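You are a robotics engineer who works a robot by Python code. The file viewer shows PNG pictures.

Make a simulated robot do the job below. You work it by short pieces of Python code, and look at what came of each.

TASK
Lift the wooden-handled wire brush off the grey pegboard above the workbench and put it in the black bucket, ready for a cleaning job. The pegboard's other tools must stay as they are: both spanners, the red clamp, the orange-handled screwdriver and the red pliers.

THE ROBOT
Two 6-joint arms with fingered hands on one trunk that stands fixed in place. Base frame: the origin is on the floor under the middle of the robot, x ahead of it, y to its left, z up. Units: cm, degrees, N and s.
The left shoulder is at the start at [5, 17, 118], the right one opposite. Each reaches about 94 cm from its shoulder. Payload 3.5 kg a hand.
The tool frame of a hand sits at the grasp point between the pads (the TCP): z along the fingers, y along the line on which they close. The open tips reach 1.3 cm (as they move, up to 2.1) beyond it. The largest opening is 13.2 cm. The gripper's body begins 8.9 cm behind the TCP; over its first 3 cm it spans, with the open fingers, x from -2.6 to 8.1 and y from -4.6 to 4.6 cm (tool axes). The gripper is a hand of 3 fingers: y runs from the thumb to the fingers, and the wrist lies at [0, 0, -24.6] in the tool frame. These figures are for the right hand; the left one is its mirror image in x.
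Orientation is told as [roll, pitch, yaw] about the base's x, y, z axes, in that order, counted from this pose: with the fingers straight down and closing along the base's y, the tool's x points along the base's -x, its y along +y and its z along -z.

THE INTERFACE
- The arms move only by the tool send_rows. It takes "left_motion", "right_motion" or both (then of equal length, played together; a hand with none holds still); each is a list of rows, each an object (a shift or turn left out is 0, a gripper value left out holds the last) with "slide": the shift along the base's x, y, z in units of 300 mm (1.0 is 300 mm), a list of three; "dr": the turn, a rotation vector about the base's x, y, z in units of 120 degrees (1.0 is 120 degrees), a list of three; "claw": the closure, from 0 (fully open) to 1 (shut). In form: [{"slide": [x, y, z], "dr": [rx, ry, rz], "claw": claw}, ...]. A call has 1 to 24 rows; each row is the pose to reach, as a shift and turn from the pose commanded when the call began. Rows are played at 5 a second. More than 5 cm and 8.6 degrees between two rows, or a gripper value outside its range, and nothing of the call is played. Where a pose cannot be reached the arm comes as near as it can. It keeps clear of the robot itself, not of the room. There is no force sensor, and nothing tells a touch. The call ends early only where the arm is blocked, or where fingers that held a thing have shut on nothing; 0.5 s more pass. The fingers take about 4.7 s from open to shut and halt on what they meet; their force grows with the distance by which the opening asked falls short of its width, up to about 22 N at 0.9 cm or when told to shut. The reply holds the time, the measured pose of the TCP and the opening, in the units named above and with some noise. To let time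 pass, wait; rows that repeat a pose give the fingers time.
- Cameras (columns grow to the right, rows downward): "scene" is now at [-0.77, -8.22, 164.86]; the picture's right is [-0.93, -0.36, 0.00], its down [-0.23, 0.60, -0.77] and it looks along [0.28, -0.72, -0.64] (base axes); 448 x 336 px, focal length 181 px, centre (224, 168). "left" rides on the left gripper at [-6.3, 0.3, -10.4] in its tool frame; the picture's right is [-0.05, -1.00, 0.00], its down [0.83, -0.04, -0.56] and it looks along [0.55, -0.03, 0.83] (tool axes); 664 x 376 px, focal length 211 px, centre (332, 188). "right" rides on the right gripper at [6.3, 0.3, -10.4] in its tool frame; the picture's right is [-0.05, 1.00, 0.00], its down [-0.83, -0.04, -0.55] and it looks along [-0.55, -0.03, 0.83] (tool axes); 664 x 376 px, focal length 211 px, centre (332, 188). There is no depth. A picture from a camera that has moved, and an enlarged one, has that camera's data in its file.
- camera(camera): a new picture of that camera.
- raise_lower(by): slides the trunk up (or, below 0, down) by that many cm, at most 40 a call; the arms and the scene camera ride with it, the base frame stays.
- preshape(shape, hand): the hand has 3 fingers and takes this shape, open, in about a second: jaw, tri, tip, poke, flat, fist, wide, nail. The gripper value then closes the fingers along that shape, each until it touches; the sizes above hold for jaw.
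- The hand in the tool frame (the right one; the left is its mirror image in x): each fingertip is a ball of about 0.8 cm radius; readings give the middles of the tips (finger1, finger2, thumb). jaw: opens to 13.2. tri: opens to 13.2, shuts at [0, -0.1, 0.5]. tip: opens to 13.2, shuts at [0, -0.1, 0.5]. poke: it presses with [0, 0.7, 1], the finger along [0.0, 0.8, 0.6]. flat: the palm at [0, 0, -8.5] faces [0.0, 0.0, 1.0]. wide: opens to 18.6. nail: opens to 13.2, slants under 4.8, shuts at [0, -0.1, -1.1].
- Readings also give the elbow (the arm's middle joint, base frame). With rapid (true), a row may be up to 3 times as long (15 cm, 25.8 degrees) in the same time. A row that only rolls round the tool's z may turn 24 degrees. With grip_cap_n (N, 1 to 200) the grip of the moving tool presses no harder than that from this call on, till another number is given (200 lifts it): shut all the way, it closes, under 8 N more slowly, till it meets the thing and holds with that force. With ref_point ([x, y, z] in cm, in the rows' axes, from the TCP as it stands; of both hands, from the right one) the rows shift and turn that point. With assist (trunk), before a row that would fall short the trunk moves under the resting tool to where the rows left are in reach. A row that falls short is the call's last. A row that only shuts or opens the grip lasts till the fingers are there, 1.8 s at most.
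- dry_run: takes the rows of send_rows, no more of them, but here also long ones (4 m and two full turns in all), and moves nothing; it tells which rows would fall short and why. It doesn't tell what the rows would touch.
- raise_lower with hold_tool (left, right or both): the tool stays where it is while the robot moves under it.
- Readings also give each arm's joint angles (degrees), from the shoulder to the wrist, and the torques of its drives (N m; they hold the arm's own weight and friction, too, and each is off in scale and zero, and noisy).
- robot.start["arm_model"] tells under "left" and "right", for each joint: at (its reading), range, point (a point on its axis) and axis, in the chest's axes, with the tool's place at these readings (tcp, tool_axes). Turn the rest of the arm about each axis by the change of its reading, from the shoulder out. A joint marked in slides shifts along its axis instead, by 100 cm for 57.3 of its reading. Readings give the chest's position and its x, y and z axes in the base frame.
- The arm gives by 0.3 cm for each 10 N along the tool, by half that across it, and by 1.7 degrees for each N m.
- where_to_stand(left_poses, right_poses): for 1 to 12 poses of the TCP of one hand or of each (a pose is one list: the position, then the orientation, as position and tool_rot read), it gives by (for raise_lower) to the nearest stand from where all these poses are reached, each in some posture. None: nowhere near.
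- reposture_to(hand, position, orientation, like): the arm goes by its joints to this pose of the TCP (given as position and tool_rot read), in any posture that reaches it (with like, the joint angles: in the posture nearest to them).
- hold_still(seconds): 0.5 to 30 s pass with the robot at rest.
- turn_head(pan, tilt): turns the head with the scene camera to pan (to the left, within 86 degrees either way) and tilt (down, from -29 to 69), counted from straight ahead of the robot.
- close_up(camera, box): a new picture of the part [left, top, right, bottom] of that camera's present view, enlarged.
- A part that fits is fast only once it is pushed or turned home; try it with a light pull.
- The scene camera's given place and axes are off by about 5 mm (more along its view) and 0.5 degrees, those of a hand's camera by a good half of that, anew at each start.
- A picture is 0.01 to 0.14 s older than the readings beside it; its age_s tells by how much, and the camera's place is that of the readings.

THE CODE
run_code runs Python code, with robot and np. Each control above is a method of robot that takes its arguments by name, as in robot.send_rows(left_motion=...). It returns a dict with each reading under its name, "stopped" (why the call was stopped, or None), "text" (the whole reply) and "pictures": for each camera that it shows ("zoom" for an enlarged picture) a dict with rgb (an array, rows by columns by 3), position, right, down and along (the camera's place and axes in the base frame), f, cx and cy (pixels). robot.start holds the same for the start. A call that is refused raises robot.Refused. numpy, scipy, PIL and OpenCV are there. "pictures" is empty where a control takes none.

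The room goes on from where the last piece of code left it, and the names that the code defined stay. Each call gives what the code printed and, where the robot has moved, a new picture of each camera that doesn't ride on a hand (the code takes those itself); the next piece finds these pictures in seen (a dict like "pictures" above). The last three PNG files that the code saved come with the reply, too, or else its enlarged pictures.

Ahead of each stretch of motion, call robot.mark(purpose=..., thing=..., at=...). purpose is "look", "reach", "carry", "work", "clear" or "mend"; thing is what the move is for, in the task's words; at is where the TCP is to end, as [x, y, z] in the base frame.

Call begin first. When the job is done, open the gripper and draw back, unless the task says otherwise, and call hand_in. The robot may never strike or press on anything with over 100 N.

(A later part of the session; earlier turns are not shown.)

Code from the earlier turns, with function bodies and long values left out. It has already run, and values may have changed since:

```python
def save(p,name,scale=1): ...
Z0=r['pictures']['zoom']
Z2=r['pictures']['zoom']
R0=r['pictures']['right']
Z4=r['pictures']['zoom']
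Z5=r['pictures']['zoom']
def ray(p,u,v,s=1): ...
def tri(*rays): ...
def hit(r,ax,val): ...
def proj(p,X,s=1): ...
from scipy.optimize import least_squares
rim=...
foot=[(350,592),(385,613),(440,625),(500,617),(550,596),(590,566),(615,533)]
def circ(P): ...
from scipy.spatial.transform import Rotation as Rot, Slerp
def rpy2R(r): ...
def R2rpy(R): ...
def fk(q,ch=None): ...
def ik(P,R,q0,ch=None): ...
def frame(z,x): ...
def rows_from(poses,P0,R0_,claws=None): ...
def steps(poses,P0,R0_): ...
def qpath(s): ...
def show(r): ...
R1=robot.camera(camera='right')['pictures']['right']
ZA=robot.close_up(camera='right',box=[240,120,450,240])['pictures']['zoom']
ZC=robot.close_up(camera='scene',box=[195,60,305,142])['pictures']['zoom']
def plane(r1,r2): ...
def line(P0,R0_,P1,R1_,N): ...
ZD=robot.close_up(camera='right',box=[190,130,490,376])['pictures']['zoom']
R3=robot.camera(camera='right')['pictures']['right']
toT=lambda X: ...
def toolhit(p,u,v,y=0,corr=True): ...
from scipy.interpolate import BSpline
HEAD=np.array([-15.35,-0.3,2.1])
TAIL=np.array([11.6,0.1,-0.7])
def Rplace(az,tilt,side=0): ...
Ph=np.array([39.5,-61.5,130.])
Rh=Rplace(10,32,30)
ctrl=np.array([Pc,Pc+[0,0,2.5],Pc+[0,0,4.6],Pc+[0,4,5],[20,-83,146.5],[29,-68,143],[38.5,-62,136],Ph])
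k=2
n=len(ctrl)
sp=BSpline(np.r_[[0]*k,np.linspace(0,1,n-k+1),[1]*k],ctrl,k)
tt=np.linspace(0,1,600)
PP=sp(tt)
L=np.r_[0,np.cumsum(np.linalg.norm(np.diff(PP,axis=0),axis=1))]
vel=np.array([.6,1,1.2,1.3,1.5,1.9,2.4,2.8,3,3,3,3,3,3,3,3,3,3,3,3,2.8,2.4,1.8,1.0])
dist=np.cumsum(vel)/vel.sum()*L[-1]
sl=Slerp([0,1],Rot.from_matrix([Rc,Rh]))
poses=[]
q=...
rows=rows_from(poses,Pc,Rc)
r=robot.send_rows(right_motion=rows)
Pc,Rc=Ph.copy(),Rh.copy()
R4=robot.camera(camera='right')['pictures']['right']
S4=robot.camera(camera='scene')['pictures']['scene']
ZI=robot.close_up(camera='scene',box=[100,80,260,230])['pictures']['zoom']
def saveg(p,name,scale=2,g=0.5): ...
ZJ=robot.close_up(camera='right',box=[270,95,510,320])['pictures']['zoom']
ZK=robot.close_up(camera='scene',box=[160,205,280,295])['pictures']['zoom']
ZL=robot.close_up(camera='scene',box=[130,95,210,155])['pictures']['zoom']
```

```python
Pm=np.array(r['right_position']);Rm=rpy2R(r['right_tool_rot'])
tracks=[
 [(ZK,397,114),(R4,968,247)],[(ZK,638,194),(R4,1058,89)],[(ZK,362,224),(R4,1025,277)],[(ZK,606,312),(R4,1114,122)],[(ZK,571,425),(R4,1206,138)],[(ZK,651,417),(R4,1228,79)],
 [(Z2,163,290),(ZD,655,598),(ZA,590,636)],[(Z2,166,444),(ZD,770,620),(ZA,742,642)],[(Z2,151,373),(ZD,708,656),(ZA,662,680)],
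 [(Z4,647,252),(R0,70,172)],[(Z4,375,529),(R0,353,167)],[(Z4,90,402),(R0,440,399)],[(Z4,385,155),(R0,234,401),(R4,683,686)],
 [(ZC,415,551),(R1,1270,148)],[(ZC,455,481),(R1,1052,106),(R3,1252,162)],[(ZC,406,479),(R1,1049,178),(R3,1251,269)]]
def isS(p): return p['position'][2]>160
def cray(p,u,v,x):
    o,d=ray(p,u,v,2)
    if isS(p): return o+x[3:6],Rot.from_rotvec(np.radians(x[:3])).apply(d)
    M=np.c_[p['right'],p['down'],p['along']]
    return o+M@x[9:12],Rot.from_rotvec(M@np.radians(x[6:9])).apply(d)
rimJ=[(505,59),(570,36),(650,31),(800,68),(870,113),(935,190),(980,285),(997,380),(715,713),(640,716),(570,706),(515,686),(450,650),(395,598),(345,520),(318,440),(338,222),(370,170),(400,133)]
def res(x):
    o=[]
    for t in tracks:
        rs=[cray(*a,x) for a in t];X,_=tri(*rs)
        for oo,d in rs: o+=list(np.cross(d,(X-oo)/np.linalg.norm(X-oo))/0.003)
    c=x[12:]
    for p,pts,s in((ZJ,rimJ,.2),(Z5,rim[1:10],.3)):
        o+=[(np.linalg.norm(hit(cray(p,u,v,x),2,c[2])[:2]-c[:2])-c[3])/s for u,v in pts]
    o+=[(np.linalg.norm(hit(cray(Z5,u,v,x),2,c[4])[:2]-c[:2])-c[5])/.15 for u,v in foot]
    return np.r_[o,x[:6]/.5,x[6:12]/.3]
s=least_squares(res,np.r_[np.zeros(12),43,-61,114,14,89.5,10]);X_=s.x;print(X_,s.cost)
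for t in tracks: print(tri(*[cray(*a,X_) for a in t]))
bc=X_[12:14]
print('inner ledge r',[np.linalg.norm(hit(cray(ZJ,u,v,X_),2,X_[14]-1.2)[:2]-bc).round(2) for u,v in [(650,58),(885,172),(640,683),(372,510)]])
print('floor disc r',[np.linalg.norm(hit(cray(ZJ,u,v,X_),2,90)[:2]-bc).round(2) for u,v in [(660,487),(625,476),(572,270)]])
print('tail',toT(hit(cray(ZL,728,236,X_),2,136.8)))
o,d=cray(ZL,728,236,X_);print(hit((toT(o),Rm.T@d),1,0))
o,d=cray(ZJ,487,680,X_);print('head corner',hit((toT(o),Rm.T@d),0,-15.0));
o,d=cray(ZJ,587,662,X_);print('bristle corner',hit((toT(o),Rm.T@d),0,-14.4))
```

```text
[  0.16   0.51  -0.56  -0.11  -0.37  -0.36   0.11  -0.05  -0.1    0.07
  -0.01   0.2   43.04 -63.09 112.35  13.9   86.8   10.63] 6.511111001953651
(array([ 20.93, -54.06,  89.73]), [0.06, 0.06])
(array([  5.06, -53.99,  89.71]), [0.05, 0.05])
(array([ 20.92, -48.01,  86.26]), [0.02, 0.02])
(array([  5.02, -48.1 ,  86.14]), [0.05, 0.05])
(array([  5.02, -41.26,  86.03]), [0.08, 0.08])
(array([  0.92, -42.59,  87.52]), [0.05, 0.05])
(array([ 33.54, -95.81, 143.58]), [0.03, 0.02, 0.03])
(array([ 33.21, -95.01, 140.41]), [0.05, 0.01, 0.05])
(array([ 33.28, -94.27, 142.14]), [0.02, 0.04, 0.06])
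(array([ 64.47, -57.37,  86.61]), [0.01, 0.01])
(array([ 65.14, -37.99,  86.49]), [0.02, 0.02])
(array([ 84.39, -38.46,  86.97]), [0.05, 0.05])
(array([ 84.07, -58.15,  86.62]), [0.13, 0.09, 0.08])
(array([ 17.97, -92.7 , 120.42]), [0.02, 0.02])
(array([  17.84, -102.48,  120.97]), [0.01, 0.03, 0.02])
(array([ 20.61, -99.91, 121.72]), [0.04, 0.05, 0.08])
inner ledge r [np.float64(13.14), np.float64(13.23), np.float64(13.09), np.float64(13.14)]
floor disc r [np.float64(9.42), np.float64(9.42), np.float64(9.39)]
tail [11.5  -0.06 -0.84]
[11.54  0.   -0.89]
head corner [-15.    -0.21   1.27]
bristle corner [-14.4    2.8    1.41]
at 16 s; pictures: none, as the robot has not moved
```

```python
from scipy.optimize import minimize
bc=np.array([43.04,-63.09]);ZR=112.35
cz=lambda x:0.45-0.112*x
BR=np.array([[x,y,cz(x)+w] for x,ws in[(-15.4,(-.6,.6)),(-14.5,(-1.35,1.35)),(10.5,(-1.2,1.2)),(11.2,(-.85,.85)),(11.6,(0,))] for w in ws for y in(-.8,.7)]+[[x,2.9,cz(x)+w] for x in(-14.5,-3.3) for w in(-1.1,1.1)])
an=np.linspace(0,2*np.pi,16,endpoint=False)
HP=[[3.3*np.cos(a),3.3*np.sin(a),z] for a in an for z in np.arange(-26,-13,1.)]+[[2.8*np.cos(a),4.6*np.sin(a),z] for a in an for z in(-13,-11,-8.5)]
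HP+=[[-4.7,y,z] for y in(-1.5,1.5) for z in(-11,-12.6,-14.3)]+[[8.5,y,z] for y in(-1.4,1.6) for z in(-9,-13)]+[[x,y,z] for x in(-2.2,2.2) for y in(-7,7) for z in(-5,-3)]
HP=np.array(HP)
def cl(X):
    p=np.c_[np.linalg.norm(X[:,:2]-bc,axis=1),X[:,2]];a=np.array([10,87.]);b=np.array([13.2,ZR]);e=b-a
    t=np.clip((p-a)@e/(e@e),0,1);d=np.linalg.norm(p-a-t[:,None]*e,axis=1)
    out=(p[:,1]<ZR)&(p[:,0]>10+3.2*(p[:,1]-87)/(ZR-87));return np.where(out,-d,d)
def ev(P,R):
    Bp=P+BR@R.T;c=cl(Bp);return c[BR[:,0]<0].min(),c[BR[:,0]>0].min(),cl(P+HP@R.T).min(),Bp[:,2].min()
for az,side in[(15,0),(15,8),(25,0)]:
  for tilt in (30,32,34,36,38):
    R=Rplace(az,tilt,side);z=87.5-(BR@R.T)[:,2].min()
    f=lambda xy:-min(np.array(ev(np.r_[xy,z],R)[:3])-[0,0,.5])
    o=minimize(f,[40,-64],method='Nelder-Mead');P=np.r_[o.x,z];q=ik(P,R,np.array([45,95,0,11,-25,-105,-150.]))
    print(az,side,tilt,P,np.array(ev(P,R)),q,fk(q)[2][5])
```

```text
15 0 30 [ 40.77 -63.65  97.72] [-0.03 -0.03  2.87 87.5 ] [  42.33   91.     -0.     12.92  -26.06 -106.57 -151.42] [ 52.67 -60.46 119.04]
15 0 32 [ 40.78 -63.64  98.09] [ 0.27  0.27  2.33 87.5 ] [  41.77   90.93   -0.     13.15  -27.75 -107.71 -151.41] [ 53.39 -60.27 118.97]
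15 0 34 [ 40.8  -63.64  98.45] [ 0.58  0.58  1.79 87.5 ] [  41.23   90.83    0.     13.38  -29.43 -108.84 -151.44] [ 54.11 -60.07 118.86]
15 0 36 [ 40.74 -63.65  98.8 ] [ 0.98  0.83  1.33 87.5 ] [  40.76   90.7     0.     13.59  -31.14 -109.92 -151.56] [ 54.73 -59.91 118.72]
15 0 38 [ 40.32 -63.77  99.17] [ 1.75  0.72  1.22 87.5 ] [  40.58   90.57   -0.     13.67  -32.94 -110.85 -151.98] [ 54.97 -59.84 118.57]
15 8 30 [ 40.74 -63.51  97.83] [-0.05 -0.05  2.42 87.5 ] [  40.62   90.96    0.     11.19  -29.73 -100.39 -151.61] [ 51.67 -57.06 118.94]
15 8 32 [ 40.75 -63.51  98.2 ] [ 0.25  0.25  1.93 87.5 ] [  40.05   90.88    0.     11.43  -31.4  -101.58 -151.68] [ 52.38 -56.86 118.87]
15 8 34 [ 40.77 -63.5   98.56] [ 0.56  0.56  1.44 87.5 ] [  39.5    90.78   -0.     11.67  -33.07 -102.75 -151.8 ] [ 53.09 -56.67 118.76]
15 8 36 [ 41.   -64.69  98.9 ] [ 0.83  0.79  1.29 87.5 ] [  39.68   90.63    0.     12.44  -34.87 -103.47 -152.55] [ 53.99 -57.68 118.61]
15 8 38 [ 40.6  -64.85  99.25] [ 1.58  0.68  1.18 87.5 ] [  39.52   90.48    0.     12.55  -36.62 -104.38 -153.04] [ 54.25 -57.67 118.45]
25 0 30 [ 40.9  -64.03  97.72] [-0.03 -0.03  2.87 87.5 ] [  41.6    91.02    0.     12.03  -28.04 -102.37 -159.96] [ 52.07 -58.83 119.04]
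25 0 32 [ 40.91 -64.03  98.09] [ 0.27  0.27  2.33 87.5 ] [  40.98   90.95   -0.     12.21  -29.84 -103.3  -159.8 ] [ 52.75 -58.51 118.97]
25 0 34 [ 40.93 -64.02  98.45] [ 0.58  0.58  1.79 87.5 ] [  40.37   90.85   -0.     12.38  -31.64 -104.21 -159.67] [ 53.41 -58.2  118.86]
25 0 36 [ 40.88 -64.04  98.8 ] [ 0.98  0.83  1.33 87.5 ] [  39.84   90.72   -0.     12.54  -33.45 -105.08 -159.62] [ 54.   -57.93 118.72]
25 0 38 [ 40.48 -64.23  99.17] [ 1.75  0.72  1.22 87.5 ] [  39.64   90.59   -0.     12.6   -35.33 -105.78 -159.89] [ 54.23 -57.82 118.57]
at 16 s; pictures: none, as the robot has not moved
```

```python
Rf=Rplace(15,35,4);zf=87.5-(BR@Rf.T)[:,2].min()
o=minimize(lambda xy:-min(np.array(ev(np.r_[xy,zf],Rf)[:3])-[0,0,.7]),[40.8,-64],method='Nelder-Mead');Pf=np.r_[o.x,zf];print(Pf,ev(Pf,Rf))
P1=Pf+[0,0,3.0];R1_=Rplace(15,35,5)
poses=line(Pc,Rc,P1,R1_,13);q=np.array(r['right_joint angles'])
for P,R in poses:
    q=ik(P,R,q);print(P,q,np.array(ev(P,R)))
rows=rows_from(poses,Pc,Rc);print(steps(poses,Pc,Rc).max(0));print(robot.dry_run(right_motion=rows)['text'])
```

```text
[ 40.78 -63.53  98.67] (np.float64(0.7265307625473685), np.float64(0.7265307626574597), np.float64(1.4441881455489374), np.float64(87.5))
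[ 39.52 -61.53 129.52] [  35.14  119.28   -0.     10.92  -45.49 -109.85 -166.81] [  7.97  22.31  15.8  118.1 ]
[ 39.58 -61.63 128.19] [  35.35  118.09   -0.     10.84  -44.94 -109.9  -166.1 ] [  6.92  21.01  14.63 116.78]
[ 39.67 -61.77 126.17] [  35.69  116.26   -0.     10.75  -44.07 -109.94 -165.01] [  5.59  19.02  12.89 114.75]
[ 39.79 -61.96 123.6 ] [  36.12  113.91    0.     10.69  -42.95 -109.93 -163.65] [  4.22  16.51  10.72 112.19]
[ 39.92 -62.17 120.65] [  36.62  111.17   -0.     10.68  -41.64 -109.84 -162.09] [  3.69  13.63   8.36 109.26]
[ 40.07 -62.4  117.46] [  37.16  108.18   -0.     10.76  -40.19 -109.65 -160.45] [  3.26  10.53   6.14 106.1 ]
[ 40.22 -62.63 114.2 ] [  37.71  105.11   -0.     10.94  -38.7  -109.39 -158.82] [  2.82   7.38   4.75 102.87]
[ 40.36 -62.86 111.02] [  38.26  102.11   -0.     11.2   -37.23 -109.06 -157.29] [ 2.39  4.41  4.24 99.73]
[ 40.49 -63.07 108.06] [  38.76   99.34   -0.     11.52  -35.88 -108.72 -155.94] [ 1.98  2.09  4.24 96.82]
[ 40.61 -63.25 105.5 ] [  39.2    96.95   -0.     11.87  -34.71 -108.39 -154.82] [ 1.63  1.4   3.53 94.3 ]
[ 40.7  -63.4  103.47] [  39.55   95.09    0.     12.18  -33.79 -108.13 -153.99] [ 1.35  1.24  3.03 92.3 ]
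[ 40.76 -63.49 102.14] [  39.78   93.88   -0.     12.41  -33.19 -107.95 -153.46] [ 1.16  1.14  2.91 90.97]
[ 40.78 -63.53 101.67] [  39.86   93.44   -0.     12.49  -32.98 -107.88 -153.27] [ 1.1   1.1   2.86 90.49]
[3.27 2.57]
every row is in reach
right fingertips at the last pose, as now bent (base frame): [[39.1, -62.8, 101.9], [41.0, -62.1, 100.5], [40.9, -64.7, 101.6]]
at 16 s; pictures: scene
```

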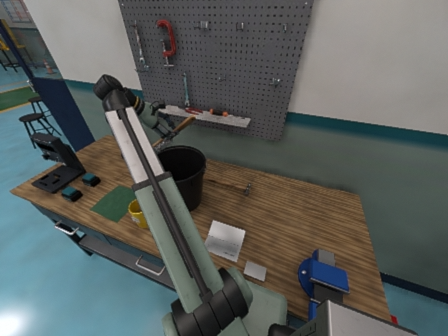

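```python
robot.mark(purpose='carry',thing='wooden-handled wire brush',at=Pf.tolist())
r=robot.send_rows(right_motion=rows);show(r);Pc,Rc=P1.copy(),R1_.copy()
R5=robot.camera(camera='right')['pictures']['right'];saveg(R5,'r5.png')
ZM=robot.close_up(camera='scene',box=[120,125,240,220])['pictures']['zoom'];saveg(ZM,'zm.png',2,.7)
L5=robot.camera(camera='left')['pictures']['left'];save(L5,'l5.png',2)
```

```text
stopped None
time 19.5
right_position [40.74, -63.39, 101.71]
right_tool_rot [-4.3, 35.2, 15.7]
right_opening 0.96
right_fingertips [[1.15, 1.18, 0.56], [-1.19, 1.18, 0.51], [0.02, -1.25, 0.29]]
right_joint angles [39.8, 93.5, 0.0, 12.5, -33.0, -108.2, -153.4]
right_joint torques [0.31, 14.18, -0.66, 0.23, -0.53, -0.21, 0.15]
chest position [0.1, 0.11, 117.89]
at 20 s; pictures: scene, r5.png, zm.png, l5.png
```

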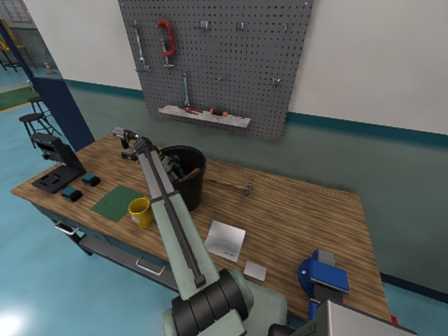

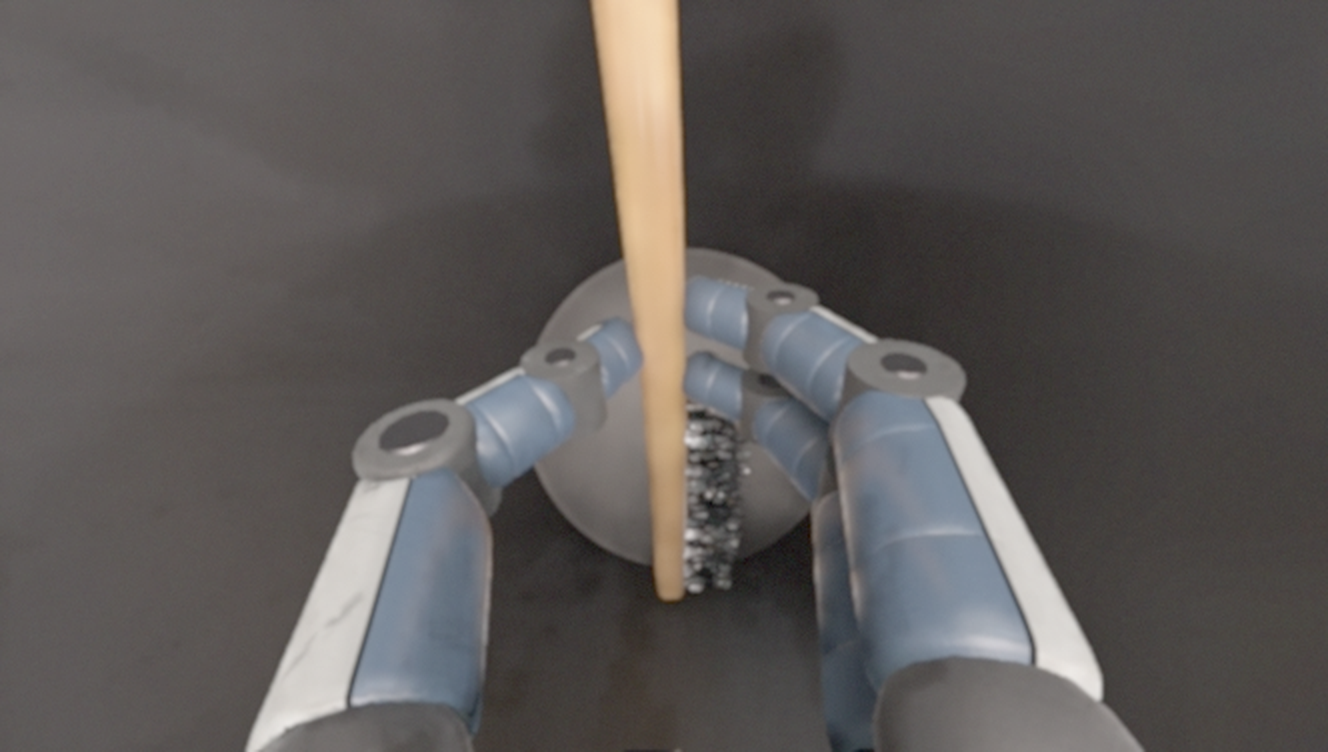

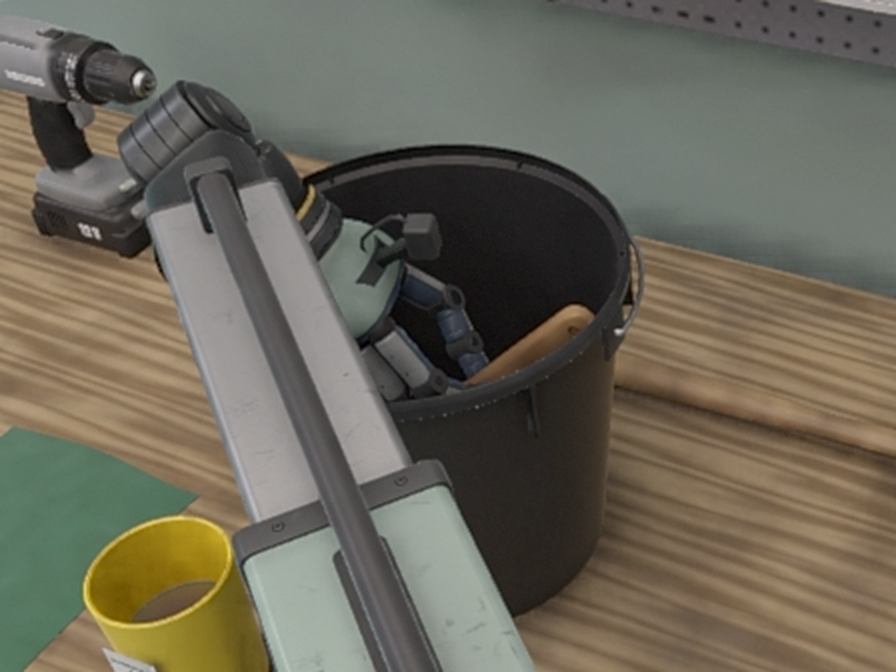

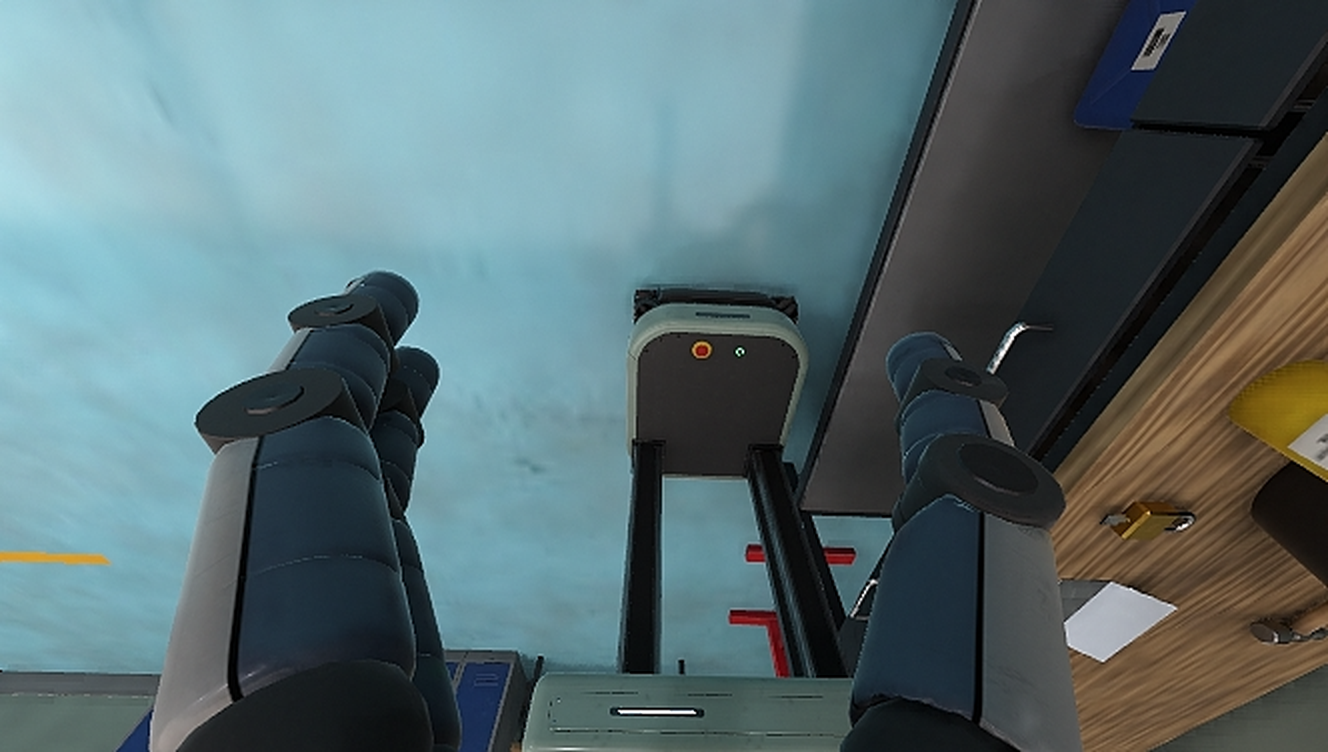

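```python
disc=[(537,342),(560,303),(590,276),(620,260),(695,248),(740,256),(775,277),(536,468),(560,510),(600,547),(645,565),(750,556),(785,536),(808,514)]
for z in (86,87,88,89):
    print(z,circ([hit(cray(R5,u,v,X_),2,z) for u,v in disc]),[np.linalg.norm(hit(cray(ZJ,u,v,X_),2,z)[:2]-bc).round(2) for u,v in [(660,487),(625,476),(572,270)]])
print(Pf+BR@Rf.T)
```

```text
86 (array([ 43.04, -63.27,  10.52]), np.float64(0.09122423189505469)) [np.float64(10.35), np.float64(10.51), np.float64(10.56)]
87 (array([ 42.97, -63.22,  10.14]), np.float64(0.08791466154739958)) [np.float64(10.11), np.float64(10.23), np.float64(10.27)]
88 (array([ 42.91, -63.18,   9.75]), np.float64(0.08460509109780112)) [np.float64(9.88), np.float64(9.96), np.float64(9.97)]
89 (array([ 42.85, -63.14,   9.37]), np.float64(0.08129552046154487)) [np.float64(9.65), np.float64(9.69), np.float64(9.68)]
[[ 52.33 -61.26  88.57]
 [ 51.87 -59.83  88.49]
 [ 51.69 -61.52  87.59]
 [ 51.23 -60.09  87.51]
 [ 52.07 -61.27  89.78]
 [ 51.62 -59.85  89.71]
 [ 50.63 -61.85  87.58]
 [ 50.17 -60.43  87.5 ]
 [ 33.78 -66.17 106.31]
 [ 33.32 -64.74 106.23]
 [ 32.49 -66.69 104.35]
 [ 32.04 -65.26 104.27]
 [ 33.08 -66.38 106.49]
 [ 32.62 -64.96 106.42]
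 [ 32.17 -66.75 105.11]
 [ 31.71 -65.32 105.03]
 [ 32.33 -66.64 106.07]
 [ 31.88 -65.22 105.99]
 [ 50.82 -57.81  89.39]
 [ 49.64 -58.28  87.59]
 [ 42.66 -59.99  96.85]
 [ 41.48 -60.46  95.05]]
at 20 s; pictures: none, as the robot has not moved
```

```python
Rf=Rplace(15,34.3,4);Pf=np.array([40.7,-63.7,86.75-(BR@Rf.T)[:,2].min()]);print(Pf,ev(Pf,Rf))
robot.mark(purpose='carry',thing='wooden-handled wire brush',at=Pf.tolist())
r=robot.send_rows(right_motion=rows_from(line(Pc,Rc,Pf,Rf,5),Pc,Rc));show(r);Pc,Rc=Pf.copy(),Rf.copy()
R6=robot.camera(camera='right')['pictures']['right'];saveg(R6,'r6.png')
ZN=robot.close_up(camera='scene',box=[120,125,240,220])['pictures']['zoom'];saveg(ZN,'zn.png',2,.7)
ZO=robot.close_up(camera='right',box=[270,230,420,320])['pictures']['zoom'];saveg(ZO,'zo.png',2,.6)
```

```text
[ 40.7  -63.7   97.79] (np.float64(0.6274035096165541), np.float64(0.411675267521227), np.float64(1.3180817597259586), np.float64(86.75))
stopped None
time 21.0
right_position [40.59, -63.69, 97.97]
right_tool_rot [-3.6, 34.5, 15.8]
right_opening 0.95
right_fingertips [[1.15, 1.18, 0.56], [-1.19, 1.18, 0.51], [0.02, -1.25, 0.29]]
right_joint angles [40.4, 90.3, 0.0, 12.5, -31.6, -105.4, -151.9]
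right_joint torques [-0.48, 13.14, -0.71, -0.57, 0.07, 0.01, 0.14]
chest position [0.07, 0.12, 117.89]
at 21 s; pictures: scene, r6.png, zn.png, zo.png
```

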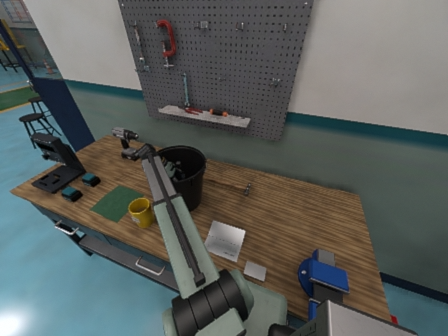

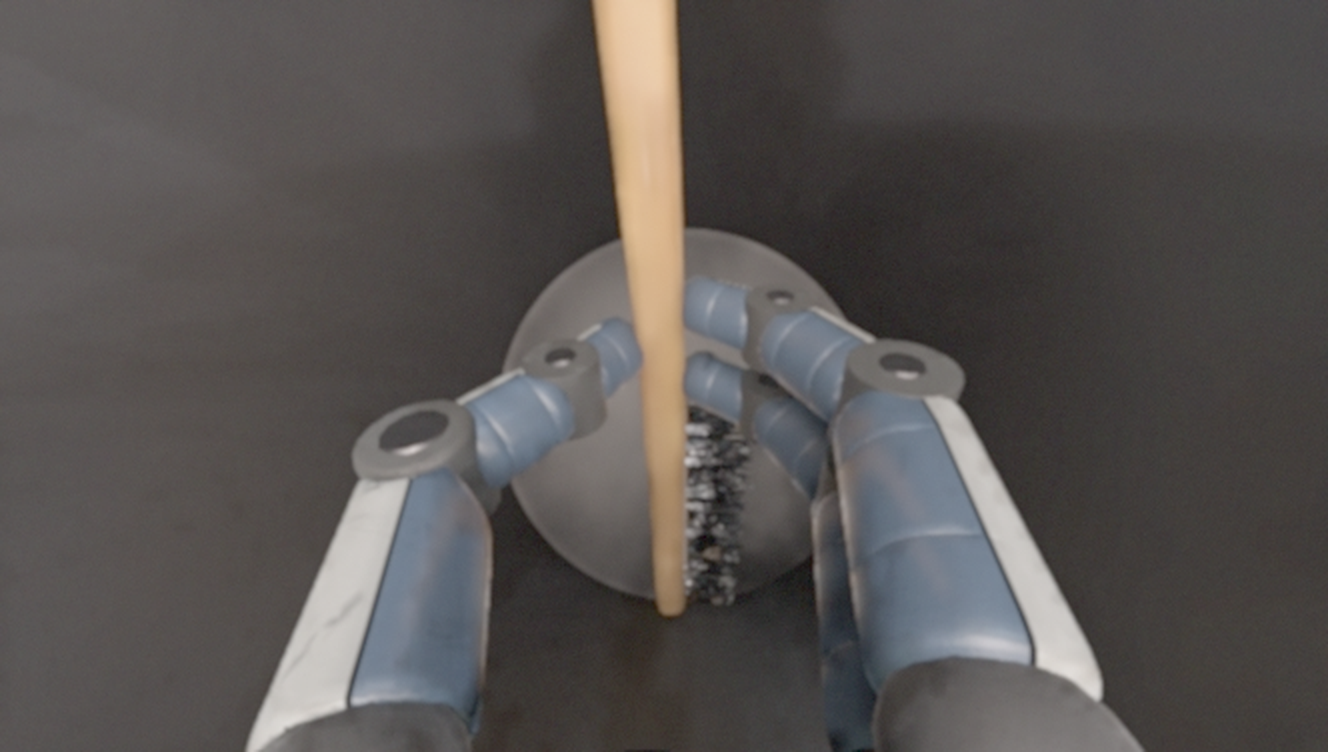

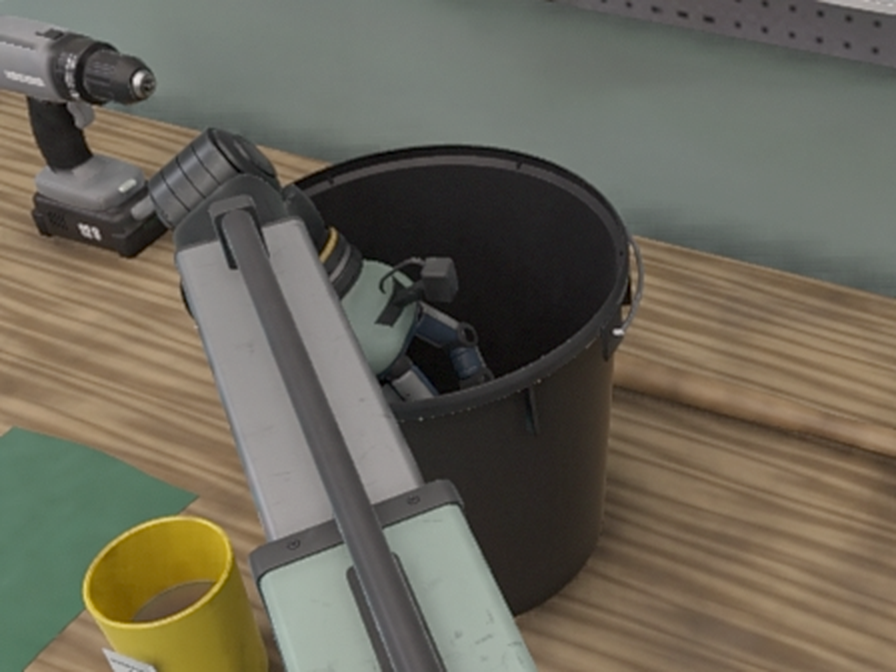

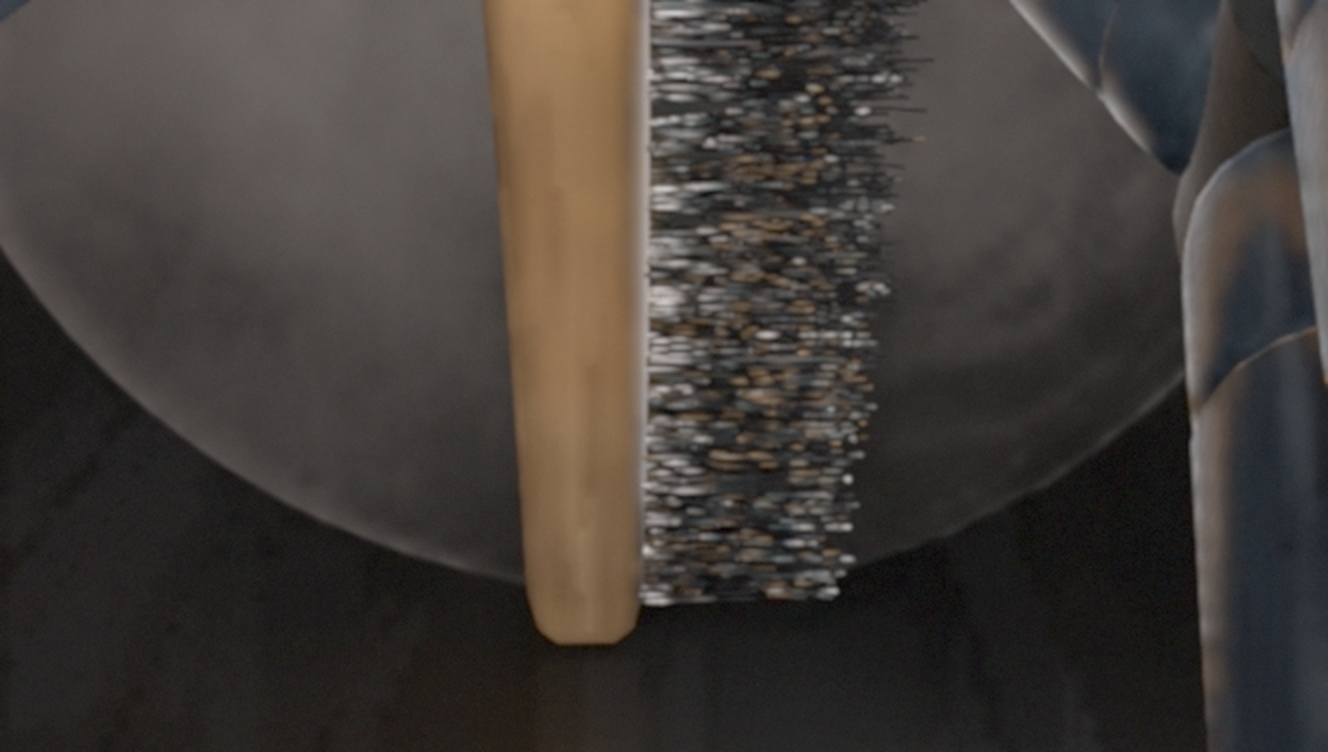

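```python
Pe=np.array([40.5,-62,127.]);Re=Rplace(10,28,26)
robot.mark(purpose='clear',thing='wooden-handled wire brush',at=Pe.tolist())
r=robot.send_rows(right_motion=[{'claw':0.62}]);show(r)
R7=robot.camera(camera='right')['pictures']['right'];saveg(R7,'r7.png')
poses=line(Pc,Rc,Pe,Re,12);q=np.array(r['right_joint angles'])
for P,R in poses:
    q=ik(P,R,q);print(P,q,round(ev(P,R)[2],1))
```

```text
stopped None
time 22.2
right_position [40.67, -63.77, 97.92]
right_tool_rot [-3.5, 34.5, 15.4]
right_opening 5.07
right_fingertips [[1.21, 3.31, 0.46], [-1.2, 3.28, 0.53], [0.03, -3.42, 0.48]]
right_joint angles [40.5, 90.2, 0.0, 12.6, -31.4, -105.6, -151.4]
right_joint torques [0.04, 13.84, -0.74, -1.34, -0.46, -0.29, 0.14]
chest position [0.1, 0.12, 117.89]
[ 40.7  -63.67  98.37] [  40.34   90.67   -0.     12.48  -31.6  -105.45 -151.63] 1.7
[ 40.69 -63.57  99.96] [  40.13   92.14    0.     12.21  -32.05 -105.76 -152.14] 2.6
[ 40.67 -63.43 102.36] [  39.82   94.39   -0.     11.85  -32.74 -106.23 -152.94] 3.1
[ 40.65 -63.26 105.37] [  39.44   97.24   -0.     11.48  -33.63 -106.82 -154.  ] 3.8
[ 40.62 -63.06 108.78] [  38.99  100.51    0.     11.16  -34.64 -107.48 -155.28] 4.3
[ 40.6  -62.85 112.4 ] [  38.53  103.99    0.     10.95  -35.73 -108.15 -156.7 ] 4.6
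[ 40.58 -62.64 116.01] [  38.06  107.45   -0.     10.86  -36.82 -108.77 -158.17] 5.6
[ 40.55 -62.44 119.43] [  37.62  110.7     0.     10.88  -37.84 -109.29 -159.59] 7.8
[ 40.53 -62.27 122.44] [  37.23  113.52   -0.     10.99  -38.74 -109.68 -160.86] 10.1
[ 40.51 -62.13 124.84] [  36.92  115.73    0.     11.14  -39.44 -109.93 -161.88] 12.1
[ 40.5  -62.03 126.43] [  36.72  117.18   -0.     11.26  -39.9  -110.08 -162.55] 13.5
[ 40.5 -62.  127. ] [  36.65  117.7     0.     11.31  -40.06 -110.13 -162.79] 14.0
at 22 s; pictures: scene, r7.png
```

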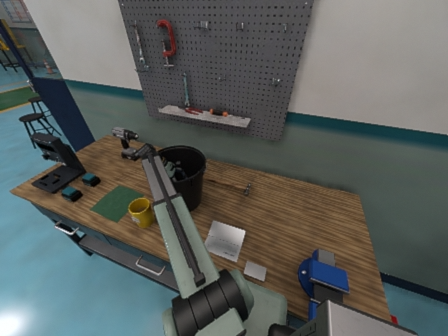

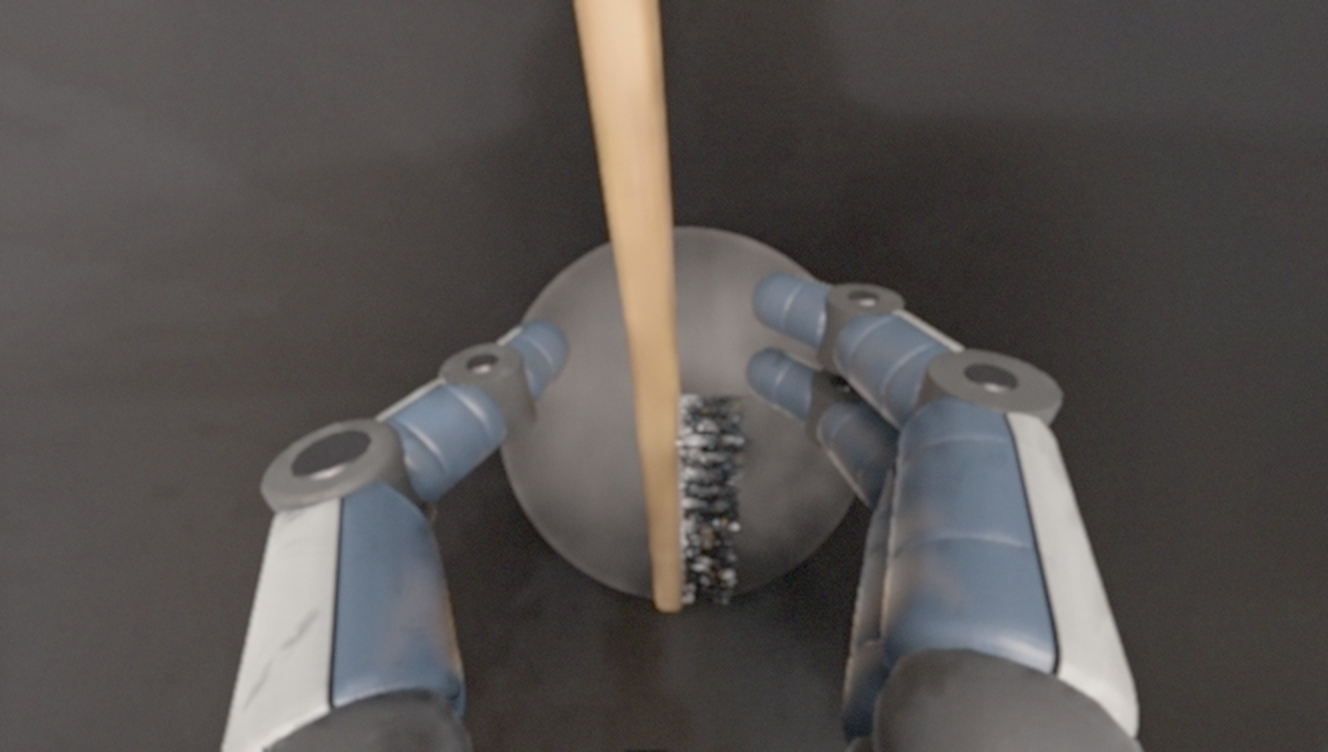

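```python
r=robot.send_rows(right_motion=rows_from(poses,Pc,Rc,[.62,.62,.62,.62,.58,.5,.41,.32,.23,.14,.06,0]));show(r);Pc,Rc=Pe.copy(),Re.copy()
R8=robot.camera(camera='right')['pictures']['right'];saveg(R8,'r8.png',2,.7)
S8=robot.camera(camera='scene')['pictures']['scene'];save(S8,'s8.png',3)
Z8=robot.close_up(camera='scene',box=[110,0,320,150])['pictures']['zoom']
save({'rgb':np.hstack([Z0['rgb'],Z8['rgb']])},'cmp.png',1.6)
```

```text
stopped None
time 25.1
right_position [40.31, -61.9, 127.11]
right_tool_rot [-24.3, 29.0, 12.8]
right_opening 13.02
right_fingertips [[1.19, 7.39, 0.49], [-1.22, 7.43, 0.51], [0.0, -7.48, 0.38]]
right_joint angles [36.7, 117.9, 0.0, 11.3, -40.0, -110.4, -163.0]
right_joint torques [0.06, 12.72, -0.65, 9.98, -0.59, 0.26, 0.17]
chest position [0.09, 0.13, 117.89]
at 25 s; pictures: scene, r8.png, s8.png, cmp.png
```

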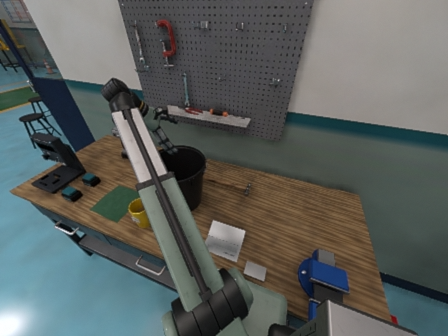

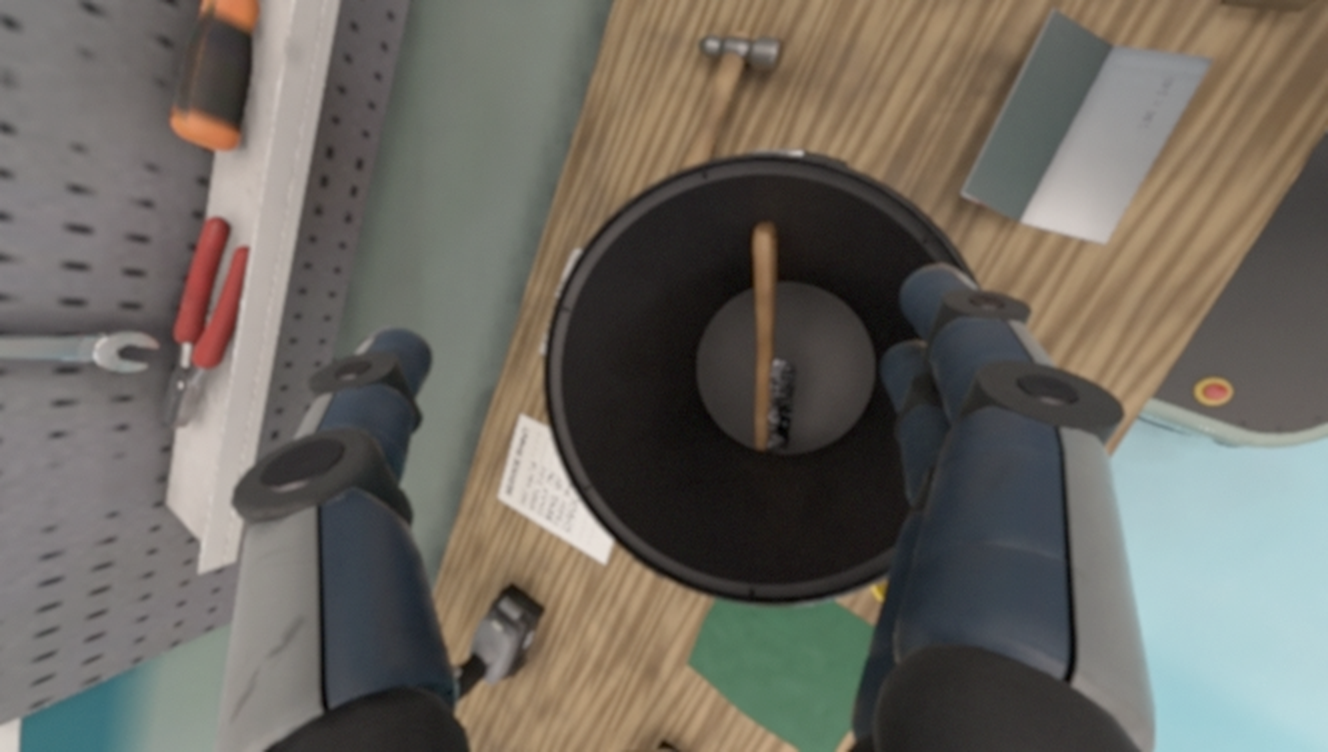

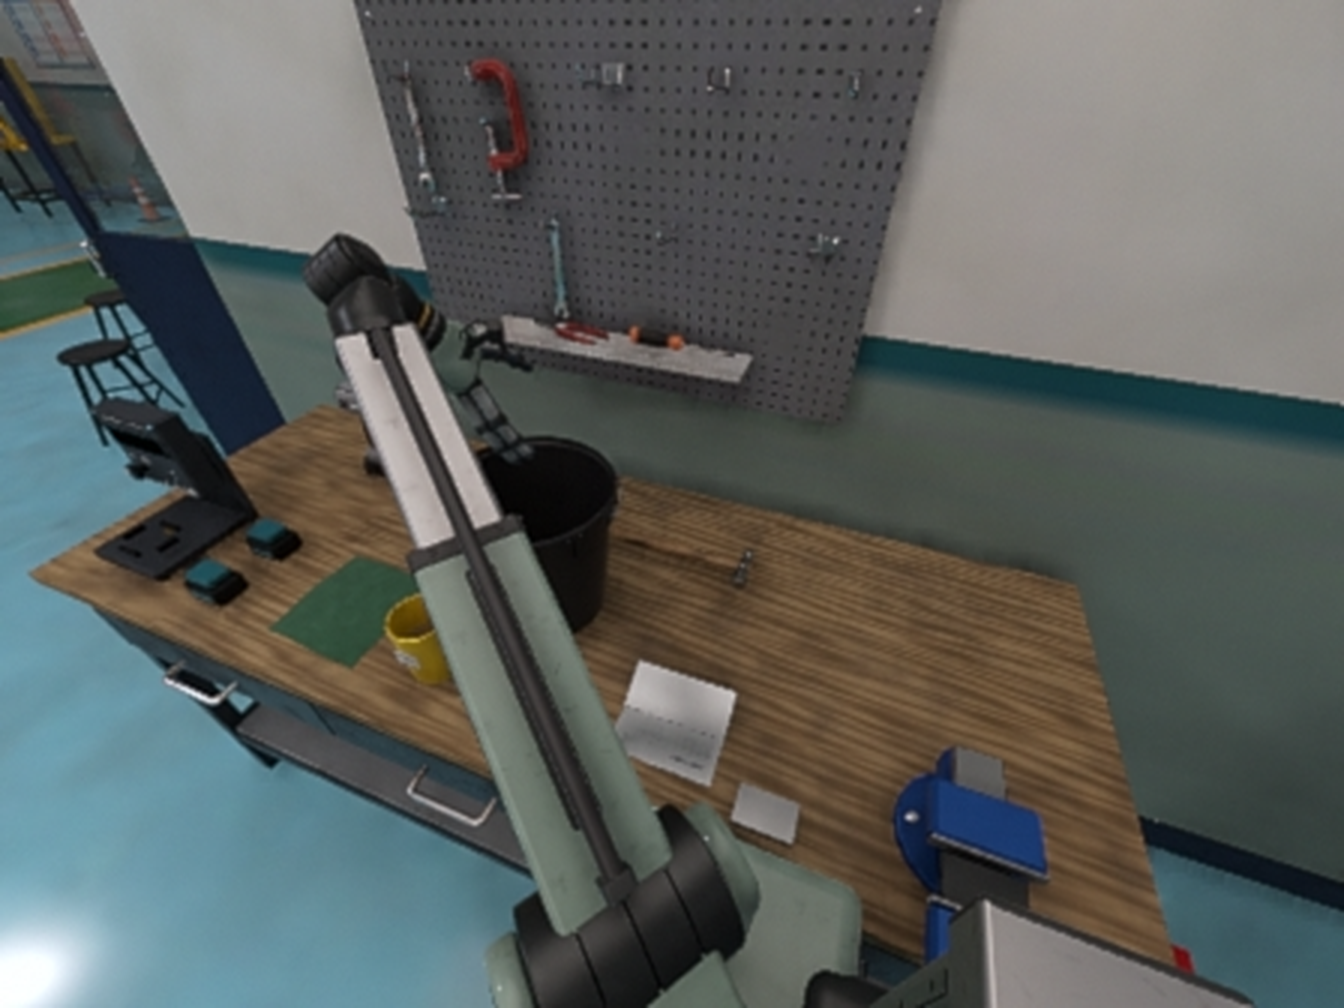

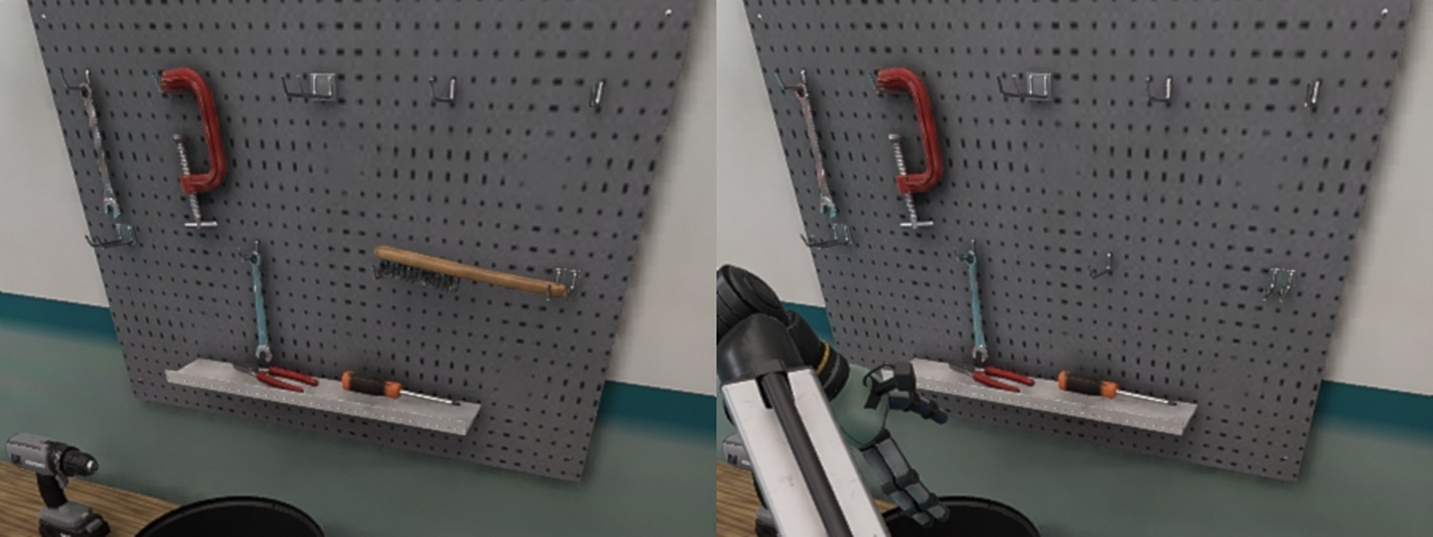

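Request:
hand_in()

```text
Handed in.
```

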